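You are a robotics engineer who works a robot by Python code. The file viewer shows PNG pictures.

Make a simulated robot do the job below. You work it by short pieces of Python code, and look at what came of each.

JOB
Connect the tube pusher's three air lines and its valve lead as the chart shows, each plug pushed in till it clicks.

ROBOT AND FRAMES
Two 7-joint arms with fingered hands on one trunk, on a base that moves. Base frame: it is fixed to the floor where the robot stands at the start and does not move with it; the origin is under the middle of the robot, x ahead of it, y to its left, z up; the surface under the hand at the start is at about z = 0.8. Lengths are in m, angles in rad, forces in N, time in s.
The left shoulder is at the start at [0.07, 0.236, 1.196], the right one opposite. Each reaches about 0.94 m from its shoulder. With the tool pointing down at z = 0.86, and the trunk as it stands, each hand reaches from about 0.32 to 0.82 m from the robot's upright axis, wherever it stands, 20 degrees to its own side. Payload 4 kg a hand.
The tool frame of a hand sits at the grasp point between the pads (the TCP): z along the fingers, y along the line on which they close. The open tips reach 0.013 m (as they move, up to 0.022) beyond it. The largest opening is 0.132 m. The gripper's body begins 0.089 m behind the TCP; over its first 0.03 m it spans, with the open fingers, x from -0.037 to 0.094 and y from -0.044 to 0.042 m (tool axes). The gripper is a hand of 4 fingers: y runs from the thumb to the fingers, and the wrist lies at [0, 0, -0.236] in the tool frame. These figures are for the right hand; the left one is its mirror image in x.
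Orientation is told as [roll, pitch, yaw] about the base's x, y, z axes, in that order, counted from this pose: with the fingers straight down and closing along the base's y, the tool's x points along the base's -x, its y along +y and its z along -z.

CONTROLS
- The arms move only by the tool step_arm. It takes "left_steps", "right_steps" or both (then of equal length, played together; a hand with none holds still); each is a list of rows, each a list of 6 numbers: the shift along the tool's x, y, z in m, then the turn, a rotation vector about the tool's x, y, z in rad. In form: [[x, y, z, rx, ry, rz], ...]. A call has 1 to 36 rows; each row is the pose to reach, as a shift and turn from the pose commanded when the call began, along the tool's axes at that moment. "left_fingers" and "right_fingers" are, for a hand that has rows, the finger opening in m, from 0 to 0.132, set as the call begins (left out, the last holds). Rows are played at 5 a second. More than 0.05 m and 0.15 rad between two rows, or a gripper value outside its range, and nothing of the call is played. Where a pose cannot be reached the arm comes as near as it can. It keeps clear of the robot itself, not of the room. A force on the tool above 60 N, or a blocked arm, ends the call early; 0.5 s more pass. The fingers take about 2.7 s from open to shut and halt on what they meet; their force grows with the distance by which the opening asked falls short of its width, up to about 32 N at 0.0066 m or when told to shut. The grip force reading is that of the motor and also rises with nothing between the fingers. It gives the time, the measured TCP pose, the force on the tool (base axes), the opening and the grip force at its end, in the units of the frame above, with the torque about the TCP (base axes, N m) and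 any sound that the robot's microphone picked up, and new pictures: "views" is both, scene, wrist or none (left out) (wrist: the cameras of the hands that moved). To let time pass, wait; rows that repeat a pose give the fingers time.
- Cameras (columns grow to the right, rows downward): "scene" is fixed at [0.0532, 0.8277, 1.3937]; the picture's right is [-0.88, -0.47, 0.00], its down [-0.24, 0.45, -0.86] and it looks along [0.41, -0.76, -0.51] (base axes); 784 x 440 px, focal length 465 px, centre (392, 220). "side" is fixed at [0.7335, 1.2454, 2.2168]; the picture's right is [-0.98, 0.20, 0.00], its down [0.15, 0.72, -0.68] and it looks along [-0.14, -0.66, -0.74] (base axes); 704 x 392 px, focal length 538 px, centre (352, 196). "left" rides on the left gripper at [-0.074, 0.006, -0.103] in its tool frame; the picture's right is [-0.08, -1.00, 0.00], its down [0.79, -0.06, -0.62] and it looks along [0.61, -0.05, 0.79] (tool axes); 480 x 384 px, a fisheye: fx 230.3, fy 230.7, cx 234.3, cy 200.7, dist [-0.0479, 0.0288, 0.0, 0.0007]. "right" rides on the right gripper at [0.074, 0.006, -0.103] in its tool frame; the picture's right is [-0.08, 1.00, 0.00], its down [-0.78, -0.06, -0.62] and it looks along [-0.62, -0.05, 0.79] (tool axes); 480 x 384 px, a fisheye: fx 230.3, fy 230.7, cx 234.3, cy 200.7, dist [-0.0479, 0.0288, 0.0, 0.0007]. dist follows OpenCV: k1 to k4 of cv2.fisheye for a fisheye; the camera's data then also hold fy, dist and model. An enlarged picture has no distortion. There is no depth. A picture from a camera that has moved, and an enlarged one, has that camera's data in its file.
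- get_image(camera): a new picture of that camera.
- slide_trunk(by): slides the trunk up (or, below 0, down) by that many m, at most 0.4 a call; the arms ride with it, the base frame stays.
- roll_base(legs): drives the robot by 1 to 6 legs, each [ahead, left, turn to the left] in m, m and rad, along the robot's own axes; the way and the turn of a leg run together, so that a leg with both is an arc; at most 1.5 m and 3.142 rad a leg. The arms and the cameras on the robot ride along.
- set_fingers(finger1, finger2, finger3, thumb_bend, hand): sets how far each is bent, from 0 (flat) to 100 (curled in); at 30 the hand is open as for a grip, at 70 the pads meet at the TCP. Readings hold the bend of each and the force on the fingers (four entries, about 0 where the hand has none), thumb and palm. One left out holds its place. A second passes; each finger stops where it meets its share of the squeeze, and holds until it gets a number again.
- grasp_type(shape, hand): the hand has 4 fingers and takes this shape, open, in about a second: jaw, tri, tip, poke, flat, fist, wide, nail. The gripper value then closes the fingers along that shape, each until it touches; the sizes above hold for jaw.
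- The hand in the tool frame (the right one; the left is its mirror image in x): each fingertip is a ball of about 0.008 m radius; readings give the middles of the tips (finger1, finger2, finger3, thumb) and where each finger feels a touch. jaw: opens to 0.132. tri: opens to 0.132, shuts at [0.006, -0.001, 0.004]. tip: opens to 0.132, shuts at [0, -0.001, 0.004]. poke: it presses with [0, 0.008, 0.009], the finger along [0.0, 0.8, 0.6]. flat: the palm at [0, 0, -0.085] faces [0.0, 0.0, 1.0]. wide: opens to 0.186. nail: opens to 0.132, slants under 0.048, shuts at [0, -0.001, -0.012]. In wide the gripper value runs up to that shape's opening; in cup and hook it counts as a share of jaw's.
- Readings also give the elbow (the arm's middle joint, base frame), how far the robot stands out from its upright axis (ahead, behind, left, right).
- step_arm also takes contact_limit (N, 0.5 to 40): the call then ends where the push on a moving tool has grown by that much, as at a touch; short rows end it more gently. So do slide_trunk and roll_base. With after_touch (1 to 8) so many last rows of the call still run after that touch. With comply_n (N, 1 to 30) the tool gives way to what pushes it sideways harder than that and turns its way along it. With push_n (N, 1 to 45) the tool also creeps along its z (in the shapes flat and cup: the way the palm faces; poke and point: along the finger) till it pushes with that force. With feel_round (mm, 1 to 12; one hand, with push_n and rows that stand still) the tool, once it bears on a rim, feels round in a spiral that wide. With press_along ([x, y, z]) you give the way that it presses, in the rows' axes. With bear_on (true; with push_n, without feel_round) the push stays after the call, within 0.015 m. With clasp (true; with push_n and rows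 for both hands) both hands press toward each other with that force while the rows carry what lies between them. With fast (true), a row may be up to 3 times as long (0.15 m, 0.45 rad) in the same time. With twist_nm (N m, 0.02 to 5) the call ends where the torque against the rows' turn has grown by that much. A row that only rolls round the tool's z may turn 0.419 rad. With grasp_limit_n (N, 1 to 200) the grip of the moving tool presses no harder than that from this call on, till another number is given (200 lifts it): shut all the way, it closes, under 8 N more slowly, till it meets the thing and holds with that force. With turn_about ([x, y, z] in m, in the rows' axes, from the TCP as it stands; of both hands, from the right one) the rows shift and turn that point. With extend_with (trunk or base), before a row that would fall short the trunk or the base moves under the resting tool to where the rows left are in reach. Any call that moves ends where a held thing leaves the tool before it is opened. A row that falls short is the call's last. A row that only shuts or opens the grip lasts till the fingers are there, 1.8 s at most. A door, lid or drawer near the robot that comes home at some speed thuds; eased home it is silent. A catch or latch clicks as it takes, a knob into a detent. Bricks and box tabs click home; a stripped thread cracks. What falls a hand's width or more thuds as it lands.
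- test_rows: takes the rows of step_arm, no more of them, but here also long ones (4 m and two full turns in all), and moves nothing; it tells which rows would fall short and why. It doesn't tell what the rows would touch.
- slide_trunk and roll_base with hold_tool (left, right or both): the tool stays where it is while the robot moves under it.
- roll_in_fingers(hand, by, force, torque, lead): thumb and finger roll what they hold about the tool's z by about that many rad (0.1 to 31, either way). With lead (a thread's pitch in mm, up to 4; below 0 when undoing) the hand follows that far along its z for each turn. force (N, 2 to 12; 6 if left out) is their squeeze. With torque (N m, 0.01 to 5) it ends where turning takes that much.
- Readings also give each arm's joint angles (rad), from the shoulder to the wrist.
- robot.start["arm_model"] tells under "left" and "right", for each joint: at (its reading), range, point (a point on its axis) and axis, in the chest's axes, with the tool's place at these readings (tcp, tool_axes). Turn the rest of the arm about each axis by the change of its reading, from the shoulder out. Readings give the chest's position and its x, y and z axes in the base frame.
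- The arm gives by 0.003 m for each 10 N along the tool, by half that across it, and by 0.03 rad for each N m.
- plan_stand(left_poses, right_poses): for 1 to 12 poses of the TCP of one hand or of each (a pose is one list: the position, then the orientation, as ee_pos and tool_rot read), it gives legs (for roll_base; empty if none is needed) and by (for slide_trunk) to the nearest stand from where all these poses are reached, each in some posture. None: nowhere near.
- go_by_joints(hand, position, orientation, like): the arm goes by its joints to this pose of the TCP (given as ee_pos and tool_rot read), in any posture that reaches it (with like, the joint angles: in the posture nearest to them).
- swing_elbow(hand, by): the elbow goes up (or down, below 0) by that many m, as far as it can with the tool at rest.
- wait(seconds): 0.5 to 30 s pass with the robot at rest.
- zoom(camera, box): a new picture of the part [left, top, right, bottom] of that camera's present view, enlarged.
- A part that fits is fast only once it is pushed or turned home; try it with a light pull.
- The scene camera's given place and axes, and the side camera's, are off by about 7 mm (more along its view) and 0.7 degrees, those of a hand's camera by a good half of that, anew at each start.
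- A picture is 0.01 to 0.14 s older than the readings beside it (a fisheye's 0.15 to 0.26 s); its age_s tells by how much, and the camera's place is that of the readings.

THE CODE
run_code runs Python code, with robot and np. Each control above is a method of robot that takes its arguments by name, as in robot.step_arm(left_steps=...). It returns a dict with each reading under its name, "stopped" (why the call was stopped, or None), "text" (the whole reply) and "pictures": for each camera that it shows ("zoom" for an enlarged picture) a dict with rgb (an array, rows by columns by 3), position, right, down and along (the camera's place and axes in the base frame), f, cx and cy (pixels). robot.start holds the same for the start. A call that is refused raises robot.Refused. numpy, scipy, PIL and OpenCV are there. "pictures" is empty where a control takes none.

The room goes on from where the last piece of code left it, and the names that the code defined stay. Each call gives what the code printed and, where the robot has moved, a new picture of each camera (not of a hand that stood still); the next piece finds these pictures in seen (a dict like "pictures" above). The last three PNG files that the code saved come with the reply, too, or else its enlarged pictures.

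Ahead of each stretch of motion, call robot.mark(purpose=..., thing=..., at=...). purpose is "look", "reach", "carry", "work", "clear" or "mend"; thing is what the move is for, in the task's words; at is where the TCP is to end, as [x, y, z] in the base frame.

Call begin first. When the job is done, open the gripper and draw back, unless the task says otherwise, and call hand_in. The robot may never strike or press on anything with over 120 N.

Request:
begin()

```text
The code runs in /workdir/runs/start0.
time: 0.0
left_ee_pos: [0.4586, 0.155, 1.1077]
left_tool_rot: [-0.001, 0.0, 0.0]
left_wrist_force: [-0.9, -0.1, -0.3]
left_moment: [0.0, 0.01, 0.0]
left_opening: 0.1315
left_finger_force: 0.2
left_shape: jaw
left_bend: [30.0, 30.0, 30.0, 30.0]
left_finger forces: [0.0, 0.1, 0.0, 0.0, 0.0, 0.1]
left_fingertips: [[-0.0225, 0.0732, 0.005], [0.0, 0.0744, 0.0051], [0.0233, 0.0738, 0.0056], [0.0004, -0.0759, 0.0035]]
left_joint angles: [2.382, 0.569, -1.904, 1.941, -1.461, 0.668, -1.85]
left_elbow: [0.2884, 0.3973, 1.4118]
right_ee_pos: [0.5329, -0.2869, 1.1031]
right_tool_rot: [0.0, 0.0, 0.001]
right_wrist_force: [0.3, 0.0, 0.3]
right_moment: [0.01, -0.01, -0.01]
right_opening: 0.1316
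right_finger_force: 0.0
right_shape: jaw
right_bend: [30.0, 30.0, 30.0, 30.0]
right_finger forces: [0.0, 0.1, 0.0, 0.1, 0.0, 0.1]
right_fingertips: [[0.023, 0.0746, 0.0052], [0.0008, 0.0733, 0.0054], [-0.0231, 0.0736, 0.004], [0.001, -0.0747, 0.0037]]
right_joint angles: [-0.595, 2.553, 0.735, 1.688, -1.312, 0.735, 0.857]
right_elbow: [0.2565, -0.4129, 1.4319]
trunk travel left (down, up): [-0.675, 0.265]
robot x, y, heading: [-0.0013, -0.0012, 0.005]
stands out: [0.588, 0.288, 0.471, 0.496]
chest position: [0.0046, -0.0001, 1.1947]
chest axes: [[1.0, 0.0, -0.0034], [0.0, 1.0, 0.0003], [0.0034, -0.0003, 1.0]]
at 0 s; pictures: scene, right, left, side
```

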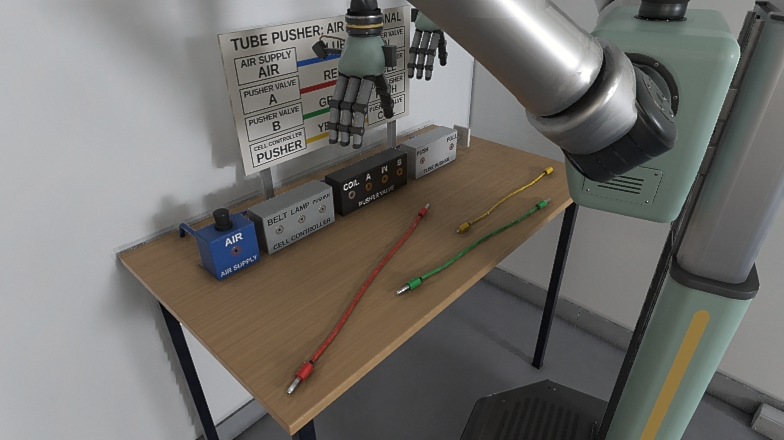

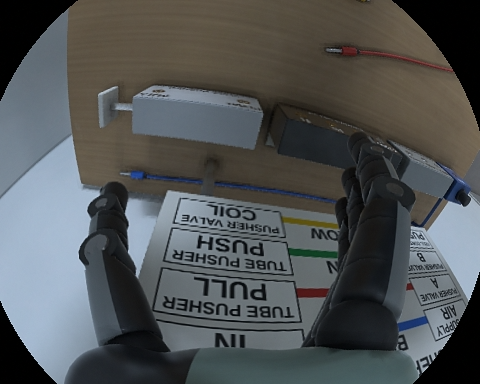

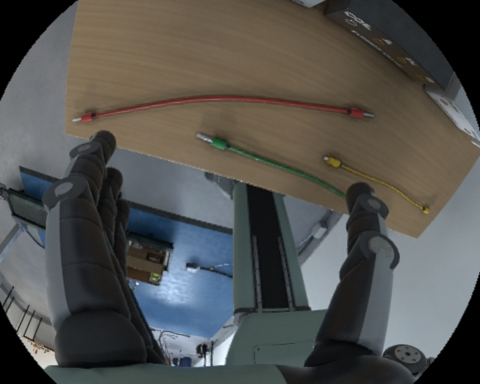

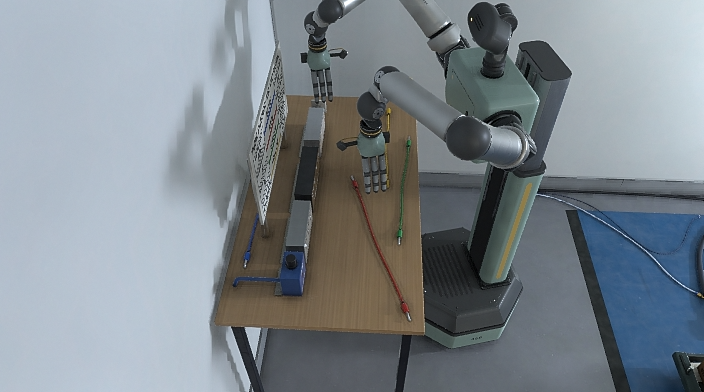

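```python
import numpy as np, cv2
from PIL import Image
print(robot.start.keys())
print(robot.start['arm_model'])
for k,v in robot.start['pictures'].items():
    print(k,{a:b for a,b in v.items() if a!='rgb'})
r=robot.zoom(camera='scene',box=[200,0,440,180])
print(r['text'])
r=robot.zoom(camera='scene',box=[170,160,350,290])
r=robot.zoom(camera='scene',box=[310,110,490,230])
```

```text
dict_keys(['stopped', 'text', 'time', 'left_ee_pos', 'left_tool_rot', 'left_wrist_force', 'left_moment', 'left_opening', 'left_finger_force', 'left_shape', 'left_bend', 'left_finger forces', 'left_fingertips', 'left_joint angles', 'left_elbow', 'right_ee_pos', 'right_tool_rot', 'right_wrist_force', 'right_moment', 'right_opening', 'right_finger_force', 'right_shape', 'right_bend', 'right_finger forces', 'right_fingertips', 'right_joint angles', 'right_elbow', 'trunk travel left (down, up)', 'robot x, y, heading', 'stands out', 'chest position', 'chest axes', 'pictures', 'arm_model'])
{'left': {'at': [2.38185, 0.56968, -1.90381, 1.93993, -1.46067, 0.66846, -1.84918], 'range': [[-1.15192, 2.96706], [-0.40143, 2.56563], [-2.56563, 2.56563], [0.03491, 2.51327], [-1.46608, 1.46608], [-2.00713, 2.00713], [-3.00197, 3.00197]], 'point': [[0.066, 0.1626, 0.0005], [0.066, 0.2359, 0.0004], [0.1262, 0.2921, 0.0642], [0.2852, 0.3983, 0.2177], [0.4039, 0.1426, 0.2137], [0.451, 0.156, 0.1524], [0.4513, 0.156, 0.0974]], 'axis': [[0.0, -1.0, 0.0003], [-0.7273, 0.0002, 0.6863], [-0.5779, -0.5396, -0.6123], [0.5663, 0.2751, -0.7769], [-0.751, -0.2161, -0.6239], [-0.2752, 0.9614, -0.0017], [-0.0056, 0.0002, 1.0]], 'slides': [False, False, False, False, False, False, False], 'tcp': [0.4523, 0.1559, -0.084], 'tool_axes': [[-1.0, -0.0003, -0.0056], [-0.0003, 1.0, -0.0002], [0.0056, -0.0002, -1.0]]}, 'right': {'at':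 [-0.59463, 2.55394, 0.73443, 1.68826, -1.31196, 0.73513, 0.85765], 'range': [[-1.15192, 2.96706], [-0.40143, 2.56563], [-2.56563, 2.56563], [0.03491, 2.51327], [-1.46608, 1.46608], [-2.00713, 2.00713], [-3.00197, 3.00197]], 'point': [[0.066, -0.1619, 0.0005], [0.066, -0.2352, 0.0006], [0.1143, -0.2929, 0.0726], [0.253, -0.4102, 0.2373], [0.4843, -0.252, 0.2064], [0.5245, -0.2865, 0.1485], [0.5248, -0.2865, 0.0935]], 'axis': [[0.0, -1.0, 0.0003], [-0.8302, 0.0002, 0.5575], [0.464, -0.5542, 0.6911], [-0.327, 0.6179, 0.715], [0.5572, -0.485, 0.674], [0.6541, 0.7564, 0.0035], [0.0057, -0.0003, -1.0]], 'slides': [False, False, False, False, False, False, False], 'tcp': [0.5258, -0.2865, -0.0879], 'tool_axes': [[-1.0, 0.0, -0.0057], [0.0, 1.0, -0.0003], [0.0057, -0.0003, -1.0]]}}
scene {'position': array([0.0532, 0.8277, 1.3937]), 'right': array([-0.8805, -0.4741,  0.    ]), 'down': array([-0.2432,  0.4517, -0.8584]), 'along': array([ 0.407 , -0.7558, -0.513 ]), 'f': 464.7, 'cx': 392.0, 'cy': 220.0, 'age_s': 0.08}
right {'position': array([ 0.4582, -0.2811,  1.2069]), 'right': array([ 7.70e-02,  9.97e-01, -9.00e-04]), 'down': array([ 0.7858, -0.0601,  0.6155]), 'along': array([ 0.6137, -0.0481, -0.7881]), 'f': 230.3, 'cx': 234.3, 'cy': 200.7, 'fy': 230.7, 'dist': array([-0.0479,  0.0288,  0.    ,  0.0007]), 'model': 'fisheye', 'age_s': 0.179}
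left {'position': array([0.5342, 0.1607, 1.2115]), 'right': array([ 7.870e-02, -9.969e-01,  2.000e-04]), 'down': array([-0.7837, -0.0617,  0.6182]), 'along': array([-0.6162, -0.0488, -0.7861]), 'f': 230.3, 'cx': 234.3, 'cy': 200.7, 'fy': 230.7, 'dist': array([-0.0479,  0.0288,  0.    ,  0.0007]), 'model': 'fisheye', 'age_s': 0.194}
side {'position': array([0.7335, 1.2454, 2.2168]), 'right': array([-0.9792,  0.2028,  0.    ]), 'down': array([ 0.1492,  0.7201, -0.6776]), 'along': array([-0.1374, -0.6636, -0.7354]), 'f': 538.5, 'cx': 352.0, 'cy': 196.0, 'age_s': 0.078}
2.44 times; it has an f, cx and cy of its own
at 0 s; pictures: 002_zoom.png, 003_zoom.png, 004_zoom.png
```

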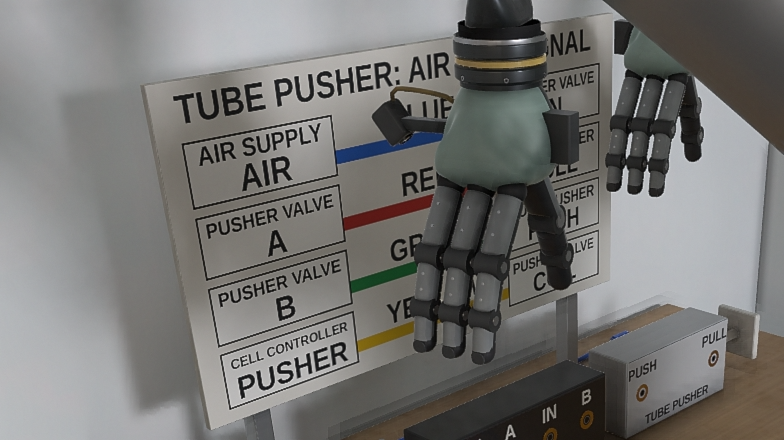

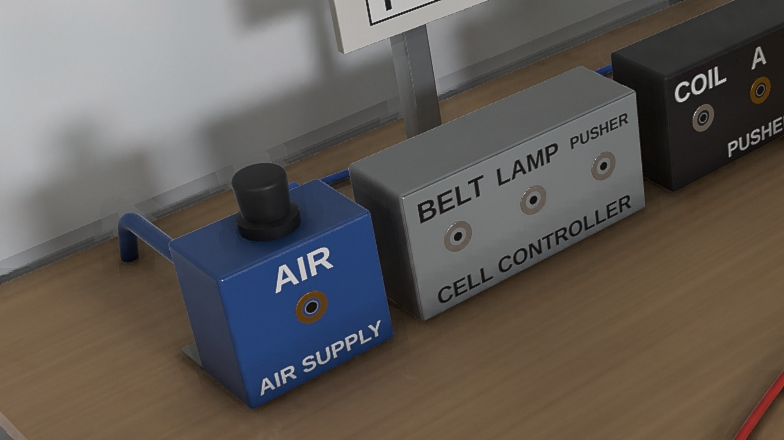

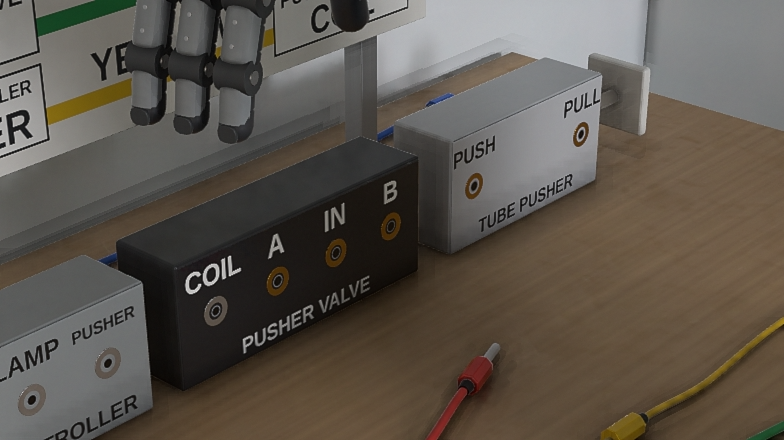

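```python
P={}
def Z(cam,box,name=None):
    r=robot.zoom(camera=cam,box=box); p=r['pictures']['zoom']
    if name: P[name]=p
    print(name,r['text'][:80],{a:b for a,b in p.items() if a!='rgb'})
    return p
Z('right',[130,170,480,384],'r1')
Z('side',[200,180,380,340],'s1')
Z('right',[70,60,300,230],'r2')
```

```text
r1 0.74 times; it has an f, cx and cy of its own {'position': array([ 0.4582, -0.2811,  1.2069]), 'right': array([ 7.70e-02,  9.97e-01, -9.00e-04]), 'down': array([ 0.7858, -0.0601,  0.6155]), 'along': array([ 0.6137, -0.0481, -0.7881]), 'f': 170.6, 'cx': 113.8, 'cy': 113.8, 'age_s': 0.179}
s1 2.45 times; it has an f, cx and cy of its own {'position': array([0.7335, 1.2454, 2.2168]), 'right': array([-0.9792,  0.2028,  0.    ]), 'down': array([ 0.1492,  0.7201, -0.6776]), 'along': array([-0.1374, -0.6636, -0.7354]), 'f': 1319.3, 'cx': 503.9, 'cy': 39.2, 'age_s': 0.078}
r2 1.46 times; it has an f, cx and cy of its own {'position': array([ 0.4582, -0.2811,  1.2069]), 'right': array([ 7.70e-02,  9.97e-01, -9.00e-04]), 'down': array([ 0.7858, -0.0601,  0.6155]), 'along': array([ 0.6137, -0.0481, -0.7881]), 'f': 336.8, 'cx': 363.3, 'cy': 368.3, 'age_s': 0.179}
at 0 s; pictures: 005_zoom.png, 006_zoom.png, 007_zoom.png
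```

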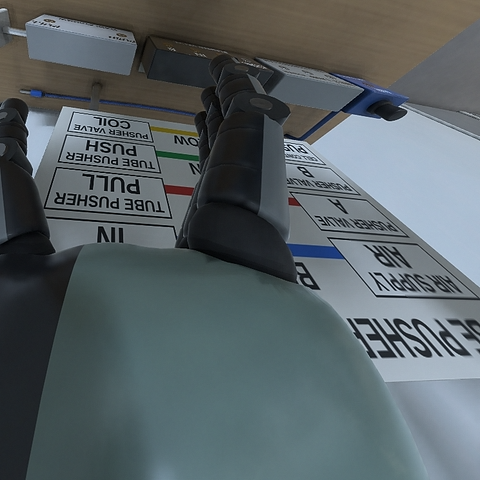

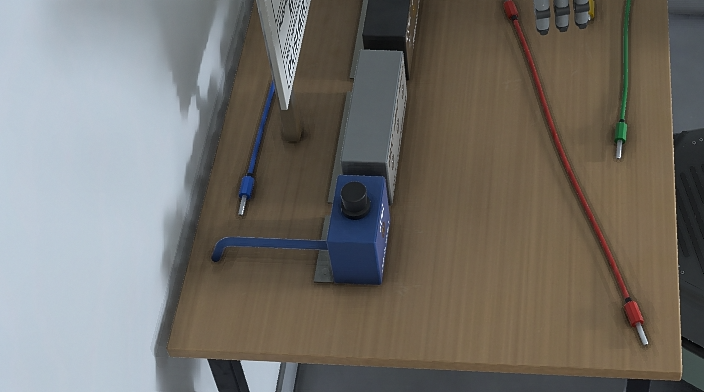

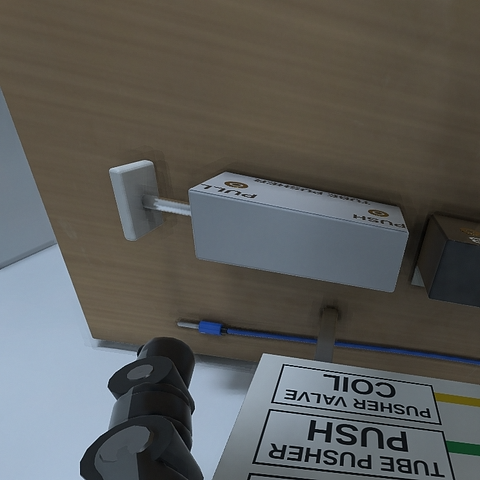

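```python
Z('scene',[260,335,370,405],'sc_redL')
Z('scene',[380,250,470,305],'sc_greenL')
Z('scene',[410,155,570,245],'sc_right')
```

```text
sc_redL 6.29 times; it has an f, cx and cy of its own {'position': array([0.0532, 0.8277, 1.3937]), 'right': array([-0.8805, -0.4741,  0.    ]), 'down': array([-0.2432,  0.4517, -0.8584]), 'along': array([ 0.407 , -0.7558, -0.513 ]), 'f': 2921.1, 'cx': 876.0, 'cy': -722.9, 'age_s': 0.08}
sc_greenL 8.00 times; it has an f, cx and cy of its own {'position': array([0.0532, 0.8277, 1.3937]), 'right': array([-0.8805, -0.4741,  0.    ]), 'down': array([-0.2432,  0.4517, -0.8584]), 'along': array([ 0.407 , -0.7558, -0.513 ]), 'f': 3717.8, 'cx': 128.0, 'cy': -240.0, 'age_s': 0.08}
sc_right 4.89 times; it has an f, cx and cy of its own {'position': array([0.0532, 0.8277, 1.3937]), 'right': array([-0.8805, -0.4741,  0.    ]), 'down': array([-0.2432,  0.4517, -0.8584]), 'along': array([ 0.407 , -0.7558, -0.513 ]), 'f': 2272.0, 'cx': -87.1, 'cy': 317.8, 'age_s': 0.08}
at 0 s; pictures: 008_zoom.png, 009_zoom.png, 010_zoom.png
```

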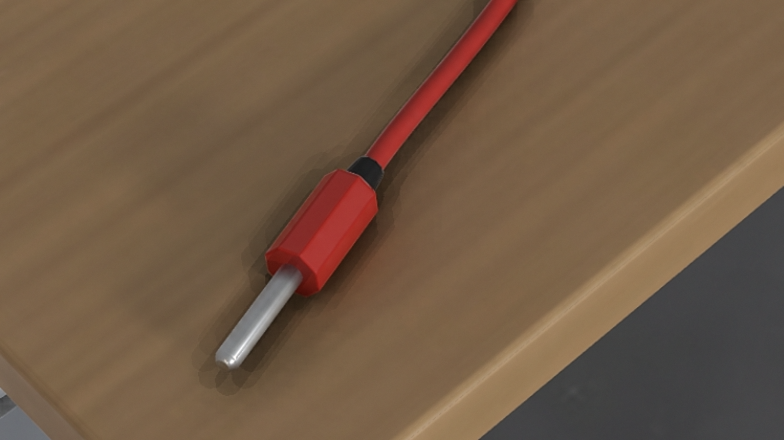

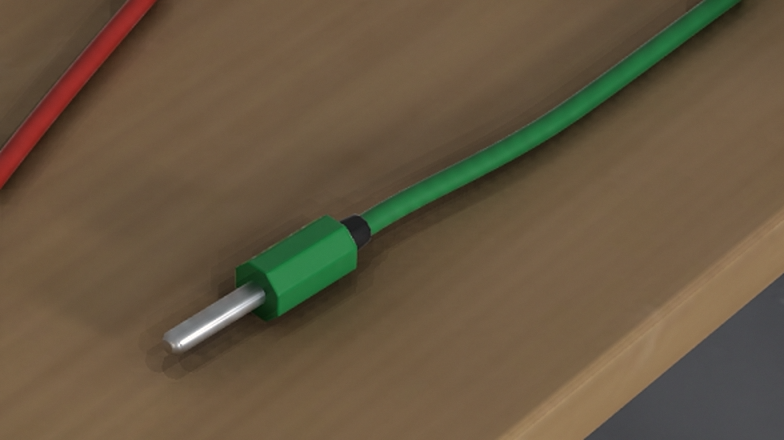

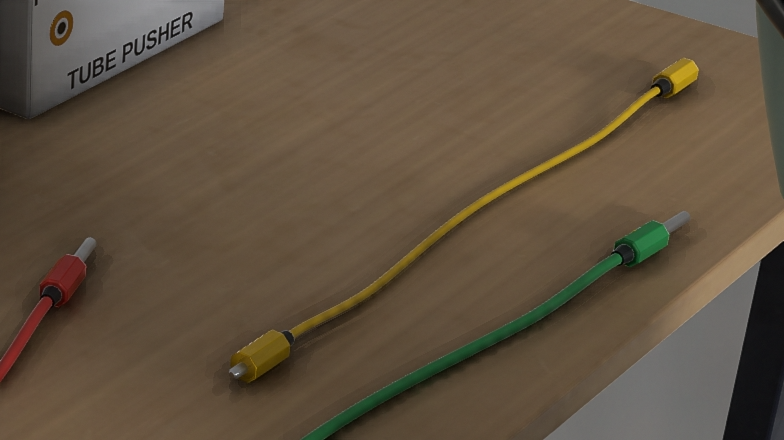

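```python
Z('side',[270,80,440,200],'sd_far')
Z('side',[210,230,320,310],'sd_blue')
Z('left',[170,70,450,240],'l1')
```

```text
sd_far 3.27 times; it has an f, cx and cy of its own {'position': array([0.7335, 1.2454, 2.2168]), 'right': array([-0.9792,  0.2028,  0.    ]), 'down': array([ 0.1492,  0.7201, -0.6776]), 'along': array([-0.1374, -0.6636, -0.7354]), 'f': 1759.1, 'cx': 342.2, 'cy': 378.9, 'age_s': 0.078}
sd_blue 4.90 times; it has an f, cx and cy of its own {'position': array([0.7335, 1.2454, 2.2168]), 'right': array([-0.9792,  0.2028,  0.    ]), 'down': array([ 0.1492,  0.7201, -0.6776]), 'along': array([-0.1374, -0.6636, -0.7354]), 'f': 2638.7, 'cx': 778.3, 'cy': -166.6, 'age_s': 0.078}
l1 1.02 times; it has an f, cx and cy of its own {'position': array([0.5342, 0.1607, 1.2115]), 'right': array([ 7.870e-02, -9.969e-01,  2.000e-04]), 'down': array([-0.7837, -0.0617,  0.6182]), 'along': array([-0.6162, -0.0488, -0.7861]), 'f': 233.8, 'cx': 76.9, 'cy': 331.2, 'age_s': 0.194}
at 0 s; pictures: 011_zoom.png, 012_zoom.png, 013_zoom.png
```

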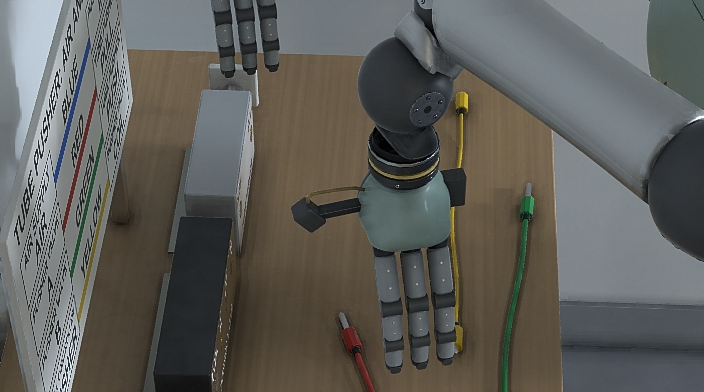

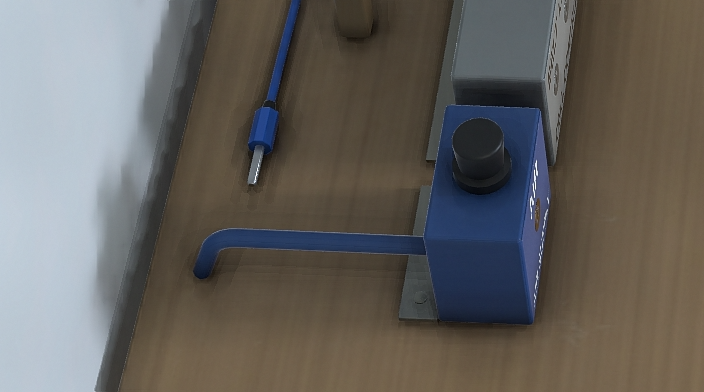

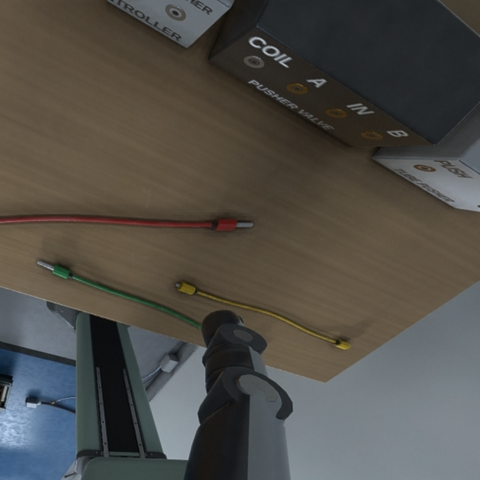

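```python
from scipy.spatial.transform import Rotation as Rot
from scipy.optimize import least_squares
np.set_printoptions(precision=4,suppress=True,linewidth=160)
S0=robot.start['pictures']
def camR(p):
    R=np.stack([p['right'],p['down'],p['along']],1).astype(float)
    u,s,vt=np.linalg.svd(R); return u@vt
def ray_cam(p,u,v):
    if p.get('model')=='fisheye':
        x=(u-p['cx'])/p['f']; y=(v-p['cy'])/p['fy']; td=np.hypot(x,y); k=p['dist']; t=td
        for i in range(20):
            t=td/(1+k[0]*t**2+k[1]*t**4+k[2]*t**6+k[3]*t**8)
        s=np.sin(t)/max(td,1e-9)
        return np.array([x*s,y*s,np.cos(t)])
    d=np.array([(u-p['cx'])/p['f'],(v-p['cy'])/p['f'],1.]); return d/np.linalg.norm(d)
def ray(p,u,v): return np.array(p['position'],float),camR(p)@ray_cam(p,u,v)
def proj_cam(p,c):
    if p.get('model')=='fisheye':
        r=np.hypot(c[0],c[1]); t=np.arctan2(r,c[2]); k=p['dist']; td=t*(1+k[0]*t**2+k[1]*t**4+k[2]*t**6+k[3]*t**8)
        return np.array([p['cx']+p['f']*td*c[0]/r,p['cy']+p['fy']*td*c[1]/r])
    return np.array([p['cx']+p['f']*c[0]/c[2],p['cy']+p['f']*c[1]/c[2]])
def proj(p,X): return proj_cam(p,camR(p).T@(np.array(X)-p['position']))
def onz(p,u,v,z):
    o,d=ray(p,u,v); return o+d*(z-o[2])/d[2]
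def tri(*obs):
    A=np.zeros((3,3));b=np.zeros(3);rs=[]
    for p,u,v in obs:
        o,d=ray(p,u,v); M=np.eye(3)-np.outer(d,d); A+=M;b+=M@o; rs.append((o,M))
    X=np.linalg.solve(A,b); return X,np.array([np.linalg.norm(M@(X-o)) for o,M in rs])
P['sc_box1']=Z('scene',[170,160,350,290]);P['sc_box2']=Z('scene',[310,110,490,230]); P['sc_chart']=Z('scene',[200,0,440,180])
print('red R tip',tri((P['sc_right'],92,240),(P['sd_far'],341,314),(P['l1'],253,225)))
print('green L tip',tri((P['sc_greenL'],172,345),(P['s1'],618,157),(P['l1'],38,261)))
print('red L tip',tri((P['sc_redL'],226,362),(P['s1'],645,344)))
print('green R tip',tri((P['sc_right'],687,215),(P['sd_far'],529,184)))
print('yel R',tri((P['sc_right'],677,77),(P['sd_far'],462,102),(P['l1'],343,345)))
print('yel L',tri((P['sc_right'],261,355),(P['l1'],186,288)))
print('COIL',tri((P['sc_box2'],215,311),(P['l1'],253,62)))
print('A',tri((P['sc_box2'],277,281),(P['l1'],297,89)))
print('IN',tri((P['sc_box2'],336,253),(P['l1'],337,113)))
print('B',tri((P['sc_box2'],390,226),(P['l1'],372,135)))
print('PUSH',tri((P['sc_box2'],474,186),(P['l1'],424,168),(P['r2'],379,213)))
print('PULL',tri((P['sc_box2'],581,134),(P['r2'],236,185)))
print('PUSHER',tri((P['sc_box2'],107,363),(P['l1'],175,12)))
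print('AIR',tri((P['sc_box1'],311,307),(P['sd_blue'],537,212)))
print('blue R tip',onz(P['r2'],178,323,0.808),onz(P['r2'],210,327,0.808))
print('blue L tip',onz(P['sd_blue'],253,183,0.808),onz(P['sd_blue'],264,130,0.808))
print('chart BL',tri((P['sc_chart'],211,429),(P['s1'],284,109)))
print('chart BR',tri((P['sc_chart'],610,280),(P['r2'],263,354),(P['sd_far'],132,100)))
print('chart TL',tri((P['sc_chart'],144,85),(S0['side'],248,158)))
for uv in [(170,356),(680,378)]: print('table',onz(P['s1'],*uv,0.8))
print('table far',onz(P['r2'],92,338,0.8),onz(P['l1'],326,381,0.8))
```

```text
None 3.38 times; it has an f, cx and cy of its own {'position': array([0.0532, 0.8277, 1.3937]), 'right': array([-0.8805, -0.4741,  0.    ]), 'down': array([-0.2432,  0.4517, -0.8584]), 'along': array([ 0.407 , -0.7558, -0.513 ]), 'f': 1572.9, 'cx': 838.8, 'cy': 203.1, 'age_s': 0.08}
None 3.67 times; it has an f, cx and cy of its own {'position': array([0.0532, 0.8277, 1.3937]), 'right': array([-0.8805, -0.4741,  0.    ]), 'down': array([-0.2432,  0.4517, -0.8584]), 'along': array([ 0.407 , -0.7558, -0.513 ]), 'f': 1704.0, 'cx': 362.7, 'cy': 403.3, 'age_s': 0.08}
None 2.44 times; it has an f, cx and cy of its own {'position': array([0.0532, 0.8277, 1.3937]), 'right': array([-0.8805, -0.4741,  0.    ]), 'down': array([-0.2432,  0.4517, -0.8584]), 'along': array([ 0.407 , -0.7558, -0.513 ]), 'f': 1136.0, 'cx': 568.0, 'cy': 537.8, 'age_s': 0.08}
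red R tip (array([ 0.4577, -0.1141,  0.8265]), array([0.0035, 0.0071, 0.0052]))
green L tip (array([0.37  , 0.2173, 0.816 ]), array([0.0036, 0.0056, 0.0038]))
red L tip (array([0.4074, 0.4967, 0.8179]), array([0.0026, 0.0026]))
green R tip (array([ 0.1926, -0.2647,  0.8386]), array([0.003, 0.003]))
yel R (array([ 0.2352, -0.4453,  0.8299]), array([0.0055, 0.0068, 0.0063]))
yel L (array([ 0.3444, -0.0586,  0.8225]), array([0.0023, 0.0023]))
COIL (array([ 0.6137, -0.0069,  0.867 ]), array([0.0001, 0.0001]))
A (array([ 0.5989, -0.0617,  0.8683]), array([0.0003, 0.0003]))
IN (array([ 0.5845, -0.1171,  0.8687]), array([0.0011, 0.0011]))
B (array([ 0.5697, -0.1695,  0.8707]), array([0.0021, 0.0021]))
PUSH (array([ 0.5456, -0.2708,  0.8636]), array([0.0056, 0.005 , 0.0059]))
PULL (array([ 0.508 , -0.3962,  0.8741]), array([0.0035, 0.0035]))
PUSHER (array([0.6387, 0.0794, 0.8637]), array([0.0007, 0.0007]))
AIR (array([0.6902, 0.3032, 0.8643]), array([0.0017, 0.0017]))
blue R tip [ 0.6716 -0.5508  0.808 ] [ 0.6811 -0.5096  0.808 ]
blue L tip [0.8655 0.2065 0.808 ] [0.8554 0.1654 0.808 ]
chart BL (array([0.7883, 0.1545, 0.9446]), array([0.0027, 0.0027]))
chart BR (array([ 0.644 , -0.3881,  0.9453]), array([0.0086, 0.0069, 0.006 ]))
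chart TL (array([0.7893, 0.1639, 1.2386]), array([0.0071, 0.0071]))
table [0.9642 0.3904 0.8   ]
table [0.3755 0.5419 0.8   ]
table far [ 0.6904 -0.6895  0.8   ] [ 0.0943 -0.5464  0.8   ]
at 0 s; pictures: 014_zoom.png, 015_zoom.png, 016_zoom.png
```

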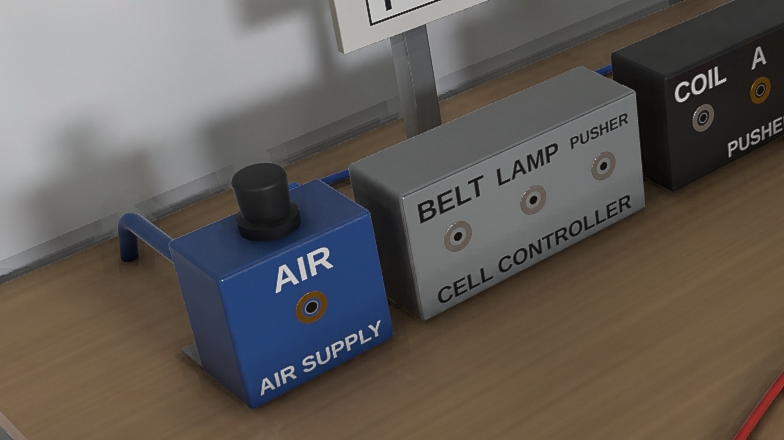

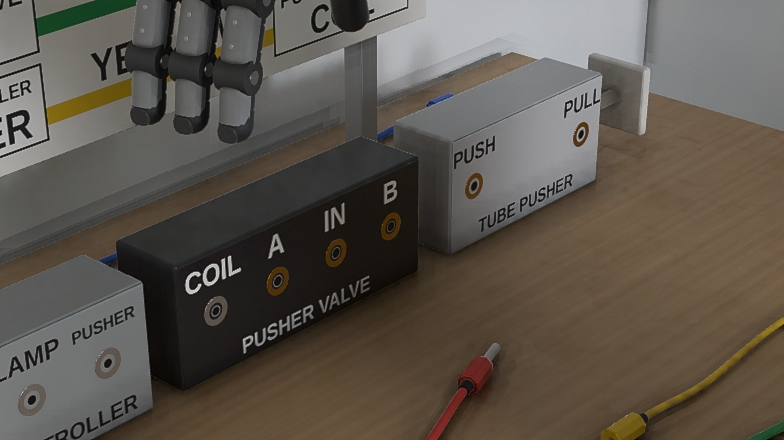

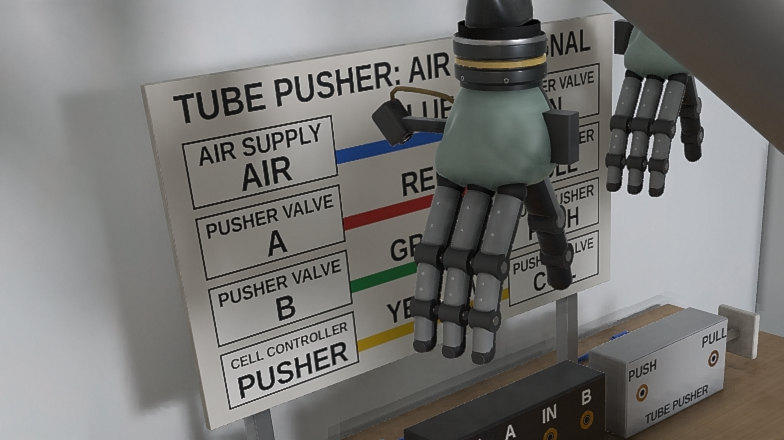

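```python
Z('scene',[300,60,420,160],'sc_hand')
Z('side',[345,130,405,200],'sd_hand')
Z('scene',[340,155,420,210],'sc_valve')
```

```text
sc_hand 4.40 times; it has an f, cx and cy of its own {'position': array([0.0532, 0.8277, 1.3937]), 'right': array([-0.8805, -0.4741,  0.    ]), 'down': array([-0.2432,  0.4517, -0.8584]), 'along': array([ 0.407 , -0.7558, -0.513 ]), 'f': 2044.8, 'cx': 532.8, 'cy': 704.0, 'age_s': 0.08}
sd_hand 5.60 times; it has an f, cx and cy of its own {'position': array([0.7335, 1.2454, 2.2168]), 'right': array([-0.9792,  0.2028,  0.    ]), 'down': array([ 0.1492,  0.7201, -0.6776]), 'along': array([-0.1374, -0.6636, -0.7354]), 'f': 3015.6, 'cx': 223.2, 'cy': 369.6, 'age_s': 0.078}
sc_valve 8.00 times; it has an f, cx and cy of its own {'position': array([0.0532, 0.8277, 1.3937]), 'right': array([-0.8805, -0.4741,  0.    ]), 'down': array([-0.2432,  0.4517, -0.8584]), 'along': array([ 0.407 , -0.7558, -0.513 ]), 'f': 3717.8, 'cx': 488.0, 'cy': 520.0, 'age_s': 0.08}
at 0 s; pictures: 017_zoom.png, 018_zoom.png, 019_zoom.png
```

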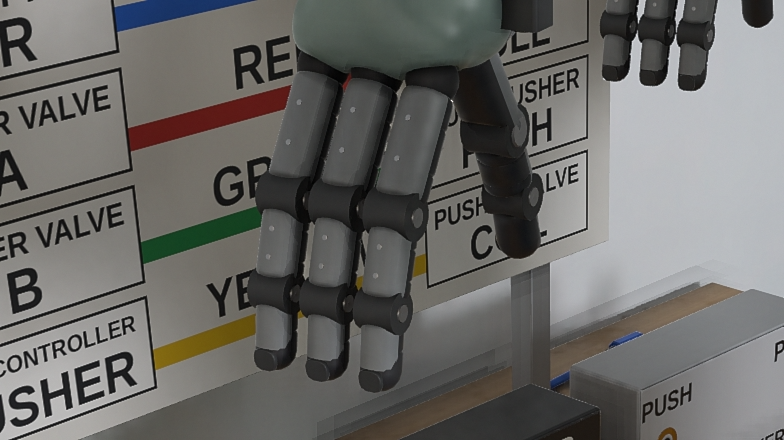

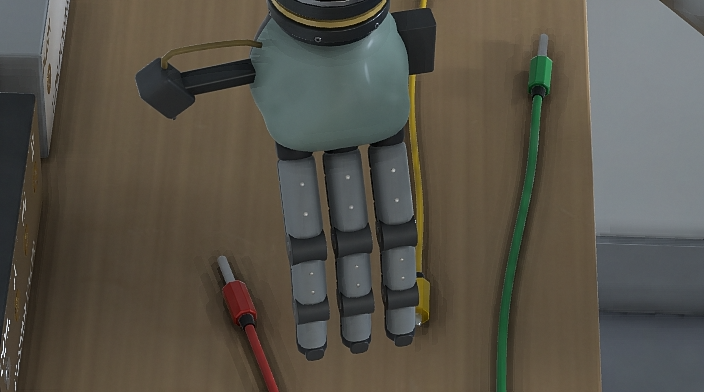

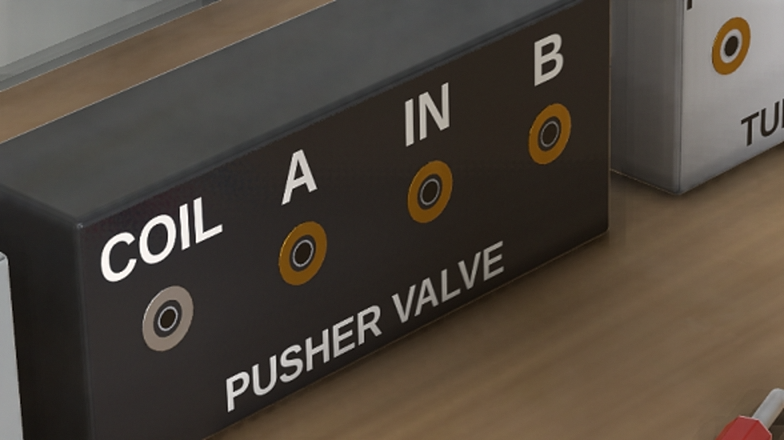

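```python
Z('left',[320,0,460,110],'l_ports')
Z('left',[310,90,390,180],'l_plugs')
Z('left',[60,90,240,170],'l_plugs2')
```

```text
l_ports 1.21 times; it has an f, cx and cy of its own {'position': array([0.5342, 0.1607, 1.2115]), 'right': array([ 0.0787, -0.9969,  0.0002]), 'down': array([-0.7837, -0.0617,  0.6182]), 'along': array([-0.6162, -0.0488, -0.7861]), 'f': 278.3, 'cx': -117.0, 'cy': 596.6, 'age_s': 0.194}
l_plugs 3.62 times; it has an f, cx and cy of its own {'position': array([0.5342, 0.1607, 1.2115]), 'right': array([ 0.0787, -0.9969,  0.0002]), 'down': array([-0.7837, -0.0617,  0.6182]), 'along': array([-0.6162, -0.0488, -0.7861]), 'f': 833.5, 'cx': -287.0, 'cy': 551.2, 'age_s': 0.194}
l_plugs2 1.86 times; it has an f, cx and cy of its own {'position': array([0.5342, 0.1607, 1.2115]), 'right': array([ 0.0787, -0.9969,  0.0002]), 'down': array([-0.7837, -0.0617,  0.6182]), 'along': array([-0.6162, -0.0488, -0.7861]), 'f': 427.4, 'cx': 468.2, 'cy': 417.0, 'age_s': 0.194}
at 0 s; pictures: 020_zoom.png, 021_zoom.png, 022_zoom.png
```

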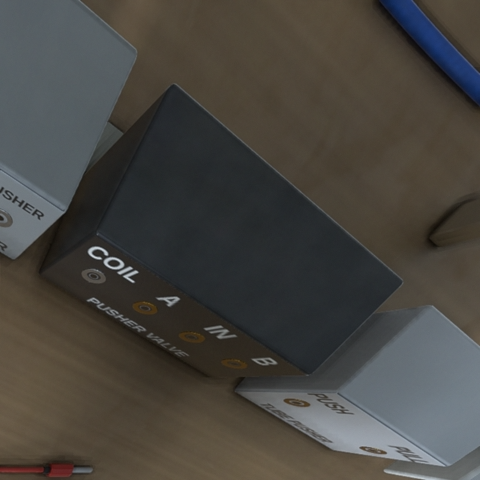

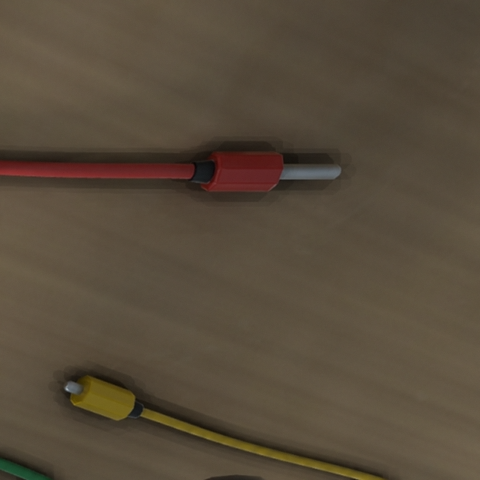

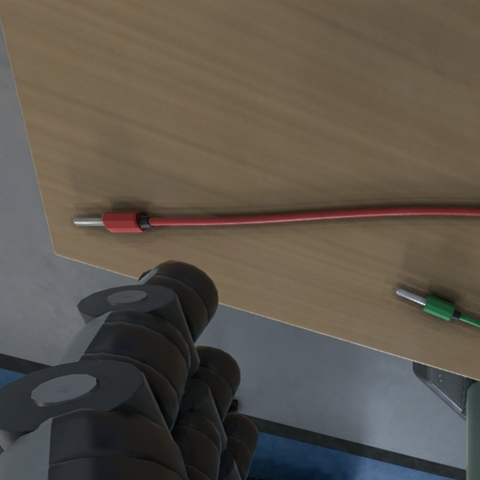

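```python
Z('right',[120,60,280,160],'r_ports')
Z('right',[300,0,400,80],'r_red')
Z('right',[70,140,230,220],'r_blue')
```

```text
r_ports 2.35 times; it has an f, cx and cy of its own {'position': array([ 0.4582, -0.2811,  1.2069]), 'right': array([ 0.077 ,  0.997 , -0.0009]), 'down': array([ 0.7858, -0.0601,  0.6155]), 'along': array([ 0.6137, -0.0481, -0.7881]), 'f': 540.6, 'cx': 352.3, 'cy': 504.9, 'age_s': 0.179}
r_red 1.15 times; it has an f, cx and cy of its own {'position': array([ 0.4582, -0.2811,  1.2069]), 'right': array([ 0.077 ,  0.997 , -0.0009]), 'down': array([ 0.7858, -0.0601,  0.6155]), 'along': array([ 0.6137, -0.0481, -0.7881]), 'f': 264.6, 'cx': -87.6, 'cy': 567.2, 'age_s': 0.179}
r_blue 2.32 times; it has an f, cx and cy of its own {'position': array([ 0.4582, -0.2811,  1.2069]), 'right': array([ 0.077 ,  0.997 , -0.0009]), 'down': array([ 0.7858, -0.0601,  0.6155]), 'along': array([ 0.6137, -0.0481, -0.7881]), 'f': 533.4, 'cx': 489.7, 'cy': 302.3, 'age_s': 0.179}
at 0 s; pictures: 023_zoom.png, 024_zoom.png, 025_zoom.png
```

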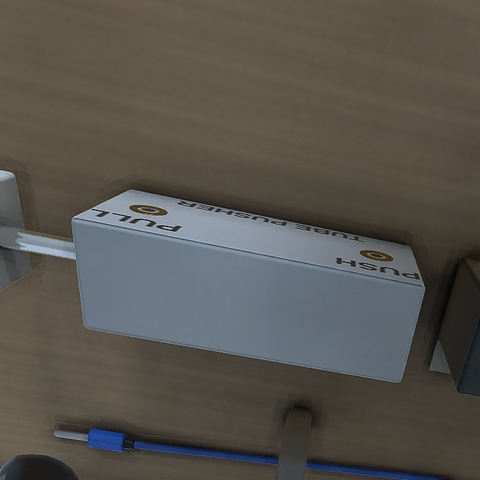

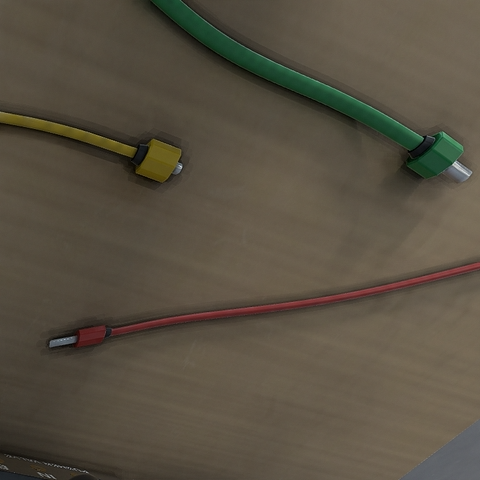

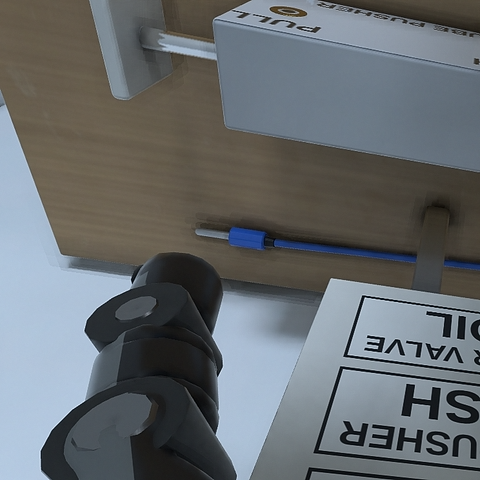

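```python
R0=np.diag([-1.,1,-1])
def rpy2R(rpy): return Rot.from_euler('xyz',rpy).as_matrix()@R0
def R2rpy(R): return Rot.from_matrix(R@R0.T).as_euler('xyz')
def camname(k):
    if k.startswith('sc'): return 'scene'
    if k.startswith('sd') or k=='s1': return 'side'
    return 'left' if k[0]=='l' else 'right'
OBS=[]
def ob(name,**kw):
    for k,uv in kw.items(): OBS.append((name,k,uv))
ob('redR',sc_right=(64,280),sd_hand=(238,301),l_plugs=(243,172),r_red=(91,336))
ob('redRt',sc_right=(92,240),sd_hand=(222,258),l_plugs=(341,172),r_red=(48,344))
ob('redL',sc_redL=(322,232),s1=(633,311),l_plugs2=(122,222))
ob('redLt',sc_redL=(225,363),s1=(645,344),l_plugs2=(74,222))
ob('grnL',sc_greenL=(297,267),s1=(621,131),l_plugs2=(439,308),r_red=(434,155))
ob('grnLt',sc_greenL=(171,345),s1=(618,157),l_plugs2=(397,291))
ob('grnR',sc_right=(641,243),sd_hand=(540,75))
ob('grnRt',sc_right=(688,215),sd_hand=(544,35))
ob('yelL',sc_right=(261,355),l_plugs=(102,398),r_red=(159,161))
ob('yelLt',sc_right=(233,374),l_plugs=(68,387))
ob('yelR',sc_right=(676,77),sd_far=(462,102),l1=(343,345))
ob('bluR',r_ports=(106,440),r_blue=(247,238)); ob('bluRt',r_ports=(54,433),r_blue=(195,231))
ob('bluL',sd_blue=(264,130)); ob('bluLt',sd_blue=(253,183))
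ob('COIL',sc_valve=(168,318),l_ports=(94,276)); ob('A',sc_valve=(303,253),l_ports=(144,308))
ob('IN',sc_valve=(430,191),l_ports=(191,337)); ob('B',sc_valve=(550,133),l_ports=(234,364))
ob('PUSH',sc_valve=(731,45),l_ports=(297,403),r_ports=(376,256)); ob('PULL',sc_box2=(581,134),l_ports=(373,451),r_ports=(148,210))
ob('PUSHER',sc_box2=(107,363),l_ports=(2,218)); ob('AIR',sc_box1=(311,307),sd_blue=(537,212))
ob('pTFR',sc_box2=(601,74),r_ports=(72,218),sd_far=(251,92)); ob('pTFL',sc_box2=(450,141),r_ports=(425,286),sd_far=(235,196))
ob('pTBR',sc_box2=(545,58),r_ports=(84,328),sd_far=(202,90)); ob('pTBL',sc_box2=(394,121),r_ports=(401,383),l_ports=(432,305),sd_far=(184,194))
ob('pBFL',sc_box2=(451,254),r_ports=(410,246),l_ports=(235,392)); ob('pBFR',sc_box2=(597,181),r_ports=(131,189))
ob('vTFL',sc_valve=(80,226),l_ports=(97,235),s1=(405,36)); ob('vTBL',sc_box2=(117,240),l_ports=(174,84),s1=(363,34))
ob('vTBR',sc_box2=(361,138),l_ports=(404,281),sd_far=(181,217)); ob('vTFR',sc_box2=(418,156),l_ports=(308,375),sd_far=(232,218))
ob('vBFL',sc_box2=(183,390),l_ports=(40,273))
ob('cTBR',sc_box1=(584,66),l_ports=(137,50),s1=(360,49)); ob('cTFR',sc_box1=(636,91),l_ports=(67,209),s1=(402,51))
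ob('cTFL',sc_box1=(404,198),sd_blue=(544,80)); ob('cTBL',sc_box1=(349,164),sd_blue=(453,79))
ob('aTFL',sc_box1=(221,281),sd_blue=(521,240)); ob('aTBL',sc_box1=(170,241),sd_blue=(425,237)); ob('aTFR',sc_box1=(371,212),sd_blue=(539,108)); ob('aBFL',sc_box1=(252,408),sd_blue=(534,323))
ob('chBL',sc_chart=(211,429),s1=(284,109)); ob('chBR',sc_chart=(610,280),r_blue=(331,279),sd_far=(132,100))
KN={}
st=robot.start
for h,pre in (('left','L'),('right','R')):
    for i in range(4): KN[pre+'f%d'%i]=np.array(st[h+'_ee_pos'])+rpy2R(st[h+'_tool_rot'])@np.array(st[h+'_fingertips'][i])
ob('Lf0',sc_hand=(275,352),sd_hand=(312,345)); ob('Lf1',sc_hand=(328,362),sd_hand=(357,339)); ob('Lf2',sc_hand=(381,372),sd_hand=(401,332)); ob('Lf3',sc_hand=(517,238))
ob('Rf2',sc_hand=(616,68),sd_far=(227,67)); ob('Rf1',sc_hand=(654,73),sd_far=(249,65)); ob('Rf0',sc_hand=(692,78),sd_far=(272,62))
CAMS=['scene','side','left','right']
CE={c:np.zeros(6) for c in CAMS}
def corr(p,e):
    q=dict(p); R=camR(p); q['position']=np.array(p['position'])+R@e[:3]; R=R@Rot.from_rotvec(e[3:]).as_matrix()
    q['right'],q['down'],q['along']=R[:,0],R[:,1],R[:,2]; return q
PT={}
GROUPS=[['redR','redL','grnL','grnR','yelL','yelR','bluR','bluL','redRt','redLt','grnLt','grnRt','yelLt','bluRt','bluLt'],['COIL','A','IN','B'],['PUSH','PULL'],['pTFR','pTFL','pTBR','pTBL'],['vTFL','vTBL','vTBR','vTFR'],['cTBR','cTFR','cTFL','cTBL'],['aTFL','aTBL','aTFR'],['pBFL','pBFR','vBFL','aBFL']]
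EXTRA=[]
def bundle(verbose=True):
    names=sorted({o[0] for o in OBS}); idx={n:i for i,n in enumerate(names)}
    X0=[]
    for n in names:
        os_=[(P[k],*uv) for m,k,uv in OBS if m==n]
        if n in PT: X0.append(PT[n])
        elif n in KN: X0.append(KN[n])
        elif len({tuple(o[0]['position']) for o in os_})>1: X0.append(tri(*os_)[0])
        else: X0.append(onz(*os_[0],0.81))
    x0=np.concatenate([np.concatenate([CE[c] for c in CAMS]),np.ravel(X0)])
    oi=np.array([idx[o[0]] for o in OBS]); ci=np.array([CAMS.index(camname(o[1])) for o in OBS])
    Rs=np.array([camR(P[o[1]]) for o in OBS]); os_=np.array([P[o[1]]['position'] for o in OBS]); ds=np.array([ray_cam(P[o[1]],*o[2]) for o in OBS])
    sig=np.array([np.hypot(1.5/P[o[1]]['f']*ray_cam(P[o[1]],*o[2])[2],0.0012 if camname(o[1]) in('left','right') else 0.0003) for o in OBS])
    def res(x):
        E=x[:24].reshape(4,6); X=x[24:].reshape(-1,3)
        c=np.einsum('nji,nj->ni',Rs,X[oi]-os_)-E[ci,:3]
        c=Rot.from_rotvec(E[ci,3:]).inv().apply(c); c/=np.linalg.norm(c,axis=1)[:,None]
        out=[((c-ds)/sig[:,None]).ravel()]
        for j,cn in enumerate(CAMS):
            s=1 if j<2 else 0.55
            out.append(E[j]/(s*np.array([.005,.005,.008,.009,.009,.009])))
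        for n in KN:
            if n in idx: out.append((X[idx[n]]-KN[n])/0.0015)
        for g in GROUPS:
            z=X[[idx[n] for n in g if n in idx],2]; out.append((z-z.mean())/0.0007)
        for f in EXTRA: out.append(np.atleast_1d(f(lambda n:X[idx[n]])))
        return np.concatenate(out)
    s=least_squares(res,x0,loss='soft_l1',f_scale=2.0)
    for j,c in enumerate(CAMS): CE[c]=s.x[6*j:6*j+6]
    for n in names: PT[n]=s.x[24:].reshape(-1,3)[idx[n]]
    r=np.linalg.norm(res(s.x)[:3*len(OBS)].reshape(-1,3),axis=1)
    if verbose:
        print('rms',np.sqrt((r**2).mean()),[(OBS[i][0],OBS[i][1],round(r[i],1)) for i in np.argsort(-r)[:6]])
        for c in CAMS: print(c,CE[c])
bundle()
tv=PT['PUSHER']-PT['PULL']; 
pts=np.array([PT[n][:2] for n in ['AIR','PUSHER','COIL','A','IN','B','PUSH','PULL']]); u,s_,vt=np.linalg.svd(pts-pts.mean(0)); tv=vt[0]*np.sign(vt[0][1])
T=np.array([tv[0],tv[1],0]); N=np.array([tv[1],-tv[0],0]); print('heading',np.degrees(np.arctan2(N[1],N[0])))
O=PT['COIL'].copy(); O[2]=0
def sd(X): X=np.array(X)-O; return np.array([X@T,X@N,X[2]])
def W(s,d,z): return O+s*T+d*N+np.array([0,0,z])
for n in PT: print(n,PT[n],sd(PT[n]))
```

```text
rms 0.5886024390259704 [('redL', 's1', np.float64(2.0)), ('cTBR', 'sc_box1', np.float64(1.5)), ('grnL', 's1', np.float64(1.4)), ('cTBL', 'sc_box1', np.float64(1.3)), ('redR', 'r_red', np.float64(1.2)), ('cTBL', 'sd_blue', np.float64(1.2))]
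scene [-0.0004 -0.0016  0.0097 -0.0124  0.0036  0.0053]
side [ 0.0001 -0.0061  0.0071 -0.003  -0.0024  0.0006]
left [-0.0002 -0.0001  0.0091  0.0048  0.0001  0.0014]
right [ 0.0002  0.0005  0.0024  0.0018  0.0012 -0.0007]
heading -14.84843077817022
A [ 0.5968 -0.068   0.8512] [-0.0574 -0.0002  0.8512]
AIR [0.6932 0.2933 0.8503] [0.3166 0.0004 0.8503]
B [ 0.5675 -0.1807  0.8513] [-0.1739  0.0003  0.8513]
COIL [ 0.6117 -0.0126  0.8511] [0.     0.     0.8511]
IN [ 0.5822 -0.1244  0.8512] [-0.1156  0.0002  0.8512]
Lf0 [0.4812 0.2294 1.1023] [ 0.2005 -0.1881  1.1023]
Lf1 [0.4579 0.2297 1.1026] [ 0.1948 -0.2108  1.1026]
Lf2 [0.435  0.2294 1.1027] [ 0.1887 -0.2328  1.1027]
Lf3 [0.4592 0.0795 1.1045] [ 0.05   -0.171   1.1045]
PULL [ 0.5087 -0.4041  0.8515] [-0.4048  0.0007  0.8515]
PUSH [ 0.5436 -0.2729  0.8514] [-0.269   0.0009  0.8514]
PUSHER [0.6368 0.0753 0.8493] [0.0914 0.0018 0.8493]
Rf0 [ 0.5094 -0.213   1.0983] [-0.2199 -0.0475  1.0983]
Rf1 [ 0.5326 -0.2141  1.0979] [-0.215  -0.0249  1.0979]
Rf2 [ 0.5558 -0.2139  1.0985] [-0.2089 -0.0025  1.0985]
aBFL [0.7053 0.3411 0.8027] [ 0.3659 -0.0001  0.8027]
aTBL [0.7623 0.3253 0.893 ] [0.3652 0.059  0.893 ]
aTFL [0.7063 0.3398 0.8927] [0.3649 0.0011 0.8927]
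aTFR [0.682  0.2451 0.8928] [0.2672 0.0019 0.8928]
bluL [0.8581 0.1641 0.8099] [0.234  0.1928 0.8099]
bluLt [0.8681 0.2049 0.8099] [0.276  0.192  0.8099]
bluR [ 0.6815 -0.5072  0.8099] [-0.4602  0.1942  0.8099]
bluRt [ 0.6715 -0.5486  0.8099] [-0.5028  0.1951  0.8099]
cTBL [0.7316 0.2109 0.8937] [0.2468 0.0586 0.8937]
cTBR [0.6841 0.029  0.8937] [0.0587 0.0593 0.8937]
cTFL [0.6754 0.2241 0.8933] [0.2452 0.0009 0.8933]
cTFR [0.6293 0.0425 0.8936] [0.0578 0.0029 0.8936]
chBL [0.7924 0.1409 0.9282] [0.1947 0.1353 0.9282]
chBR [ 0.6469 -0.3958  0.9308] [-0.3613  0.1322  0.9308]
grnL [0.3549 0.1756 0.8097] [ 0.1161 -0.2965  0.8097]
grnLt [0.3688 0.2159 0.8098] [ 0.1586 -0.2934  0.8098]
grnR [ 0.2045 -0.2519  0.81  ] [-0.3356 -0.3323  0.81  ]
grnRt [ 0.1896 -0.2927  0.81  ] [-0.3789 -0.3362  0.81  ]
pBFL [ 0.5502 -0.2484  0.8027] [-0.2437  0.001   0.8027]
pBFR [ 0.502  -0.4285  0.8026] [-0.4301  0.0005  0.8026]
pTBL [ 0.6076 -0.2622  0.895 ] [-0.2423  0.06    0.895 ]
pTBR [ 0.5597 -0.4446  0.8948] [-0.4309  0.0604  0.8948]
pTFL [ 0.5518 -0.2475  0.895 ] [-0.2424  0.0023  0.895 ]
pTFR [ 0.5036 -0.4289  0.895 ] [-0.4301  0.0022  0.895 ]
redL [0.4117 0.4496 0.8099] [ 0.3955 -0.3117  0.8099]
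redLt [0.4085 0.4916 0.8098] [ 0.4353 -0.3256  0.8098]
redR [ 0.4528 -0.0812  0.8099] [-0.107  -0.136   0.8099]
redRt [ 0.4561 -0.1243  0.8097] [-0.1479 -0.1218  0.8097]
vBFL [0.6216 0.0166 0.8026] [0.0308 0.0021 0.8026]
vTBL [0.6769 0.002  0.8941] [0.0309 0.0593 0.8941]
vTBR [ 0.6168 -0.2259  0.8939] [-0.2049  0.0596  0.8939]
vTFL [0.6208 0.0171 0.8938] [0.0311 0.0012 0.8938]
vTFR [ 0.5614 -0.2115  0.8942] [-0.2051  0.0024  0.8942]
yelL [ 0.3399 -0.0594  0.8101] [-0.1149 -0.2508  0.8101]
yelLt [ 0.3454 -0.0389  0.81  ] [-0.0937 -0.2507  0.81  ]
yelR [ 0.2312 -0.4602  0.81  ] [-0.5302 -0.2531  0.81  ]
at 0 s; pictures: none, as the robot has not moved
```

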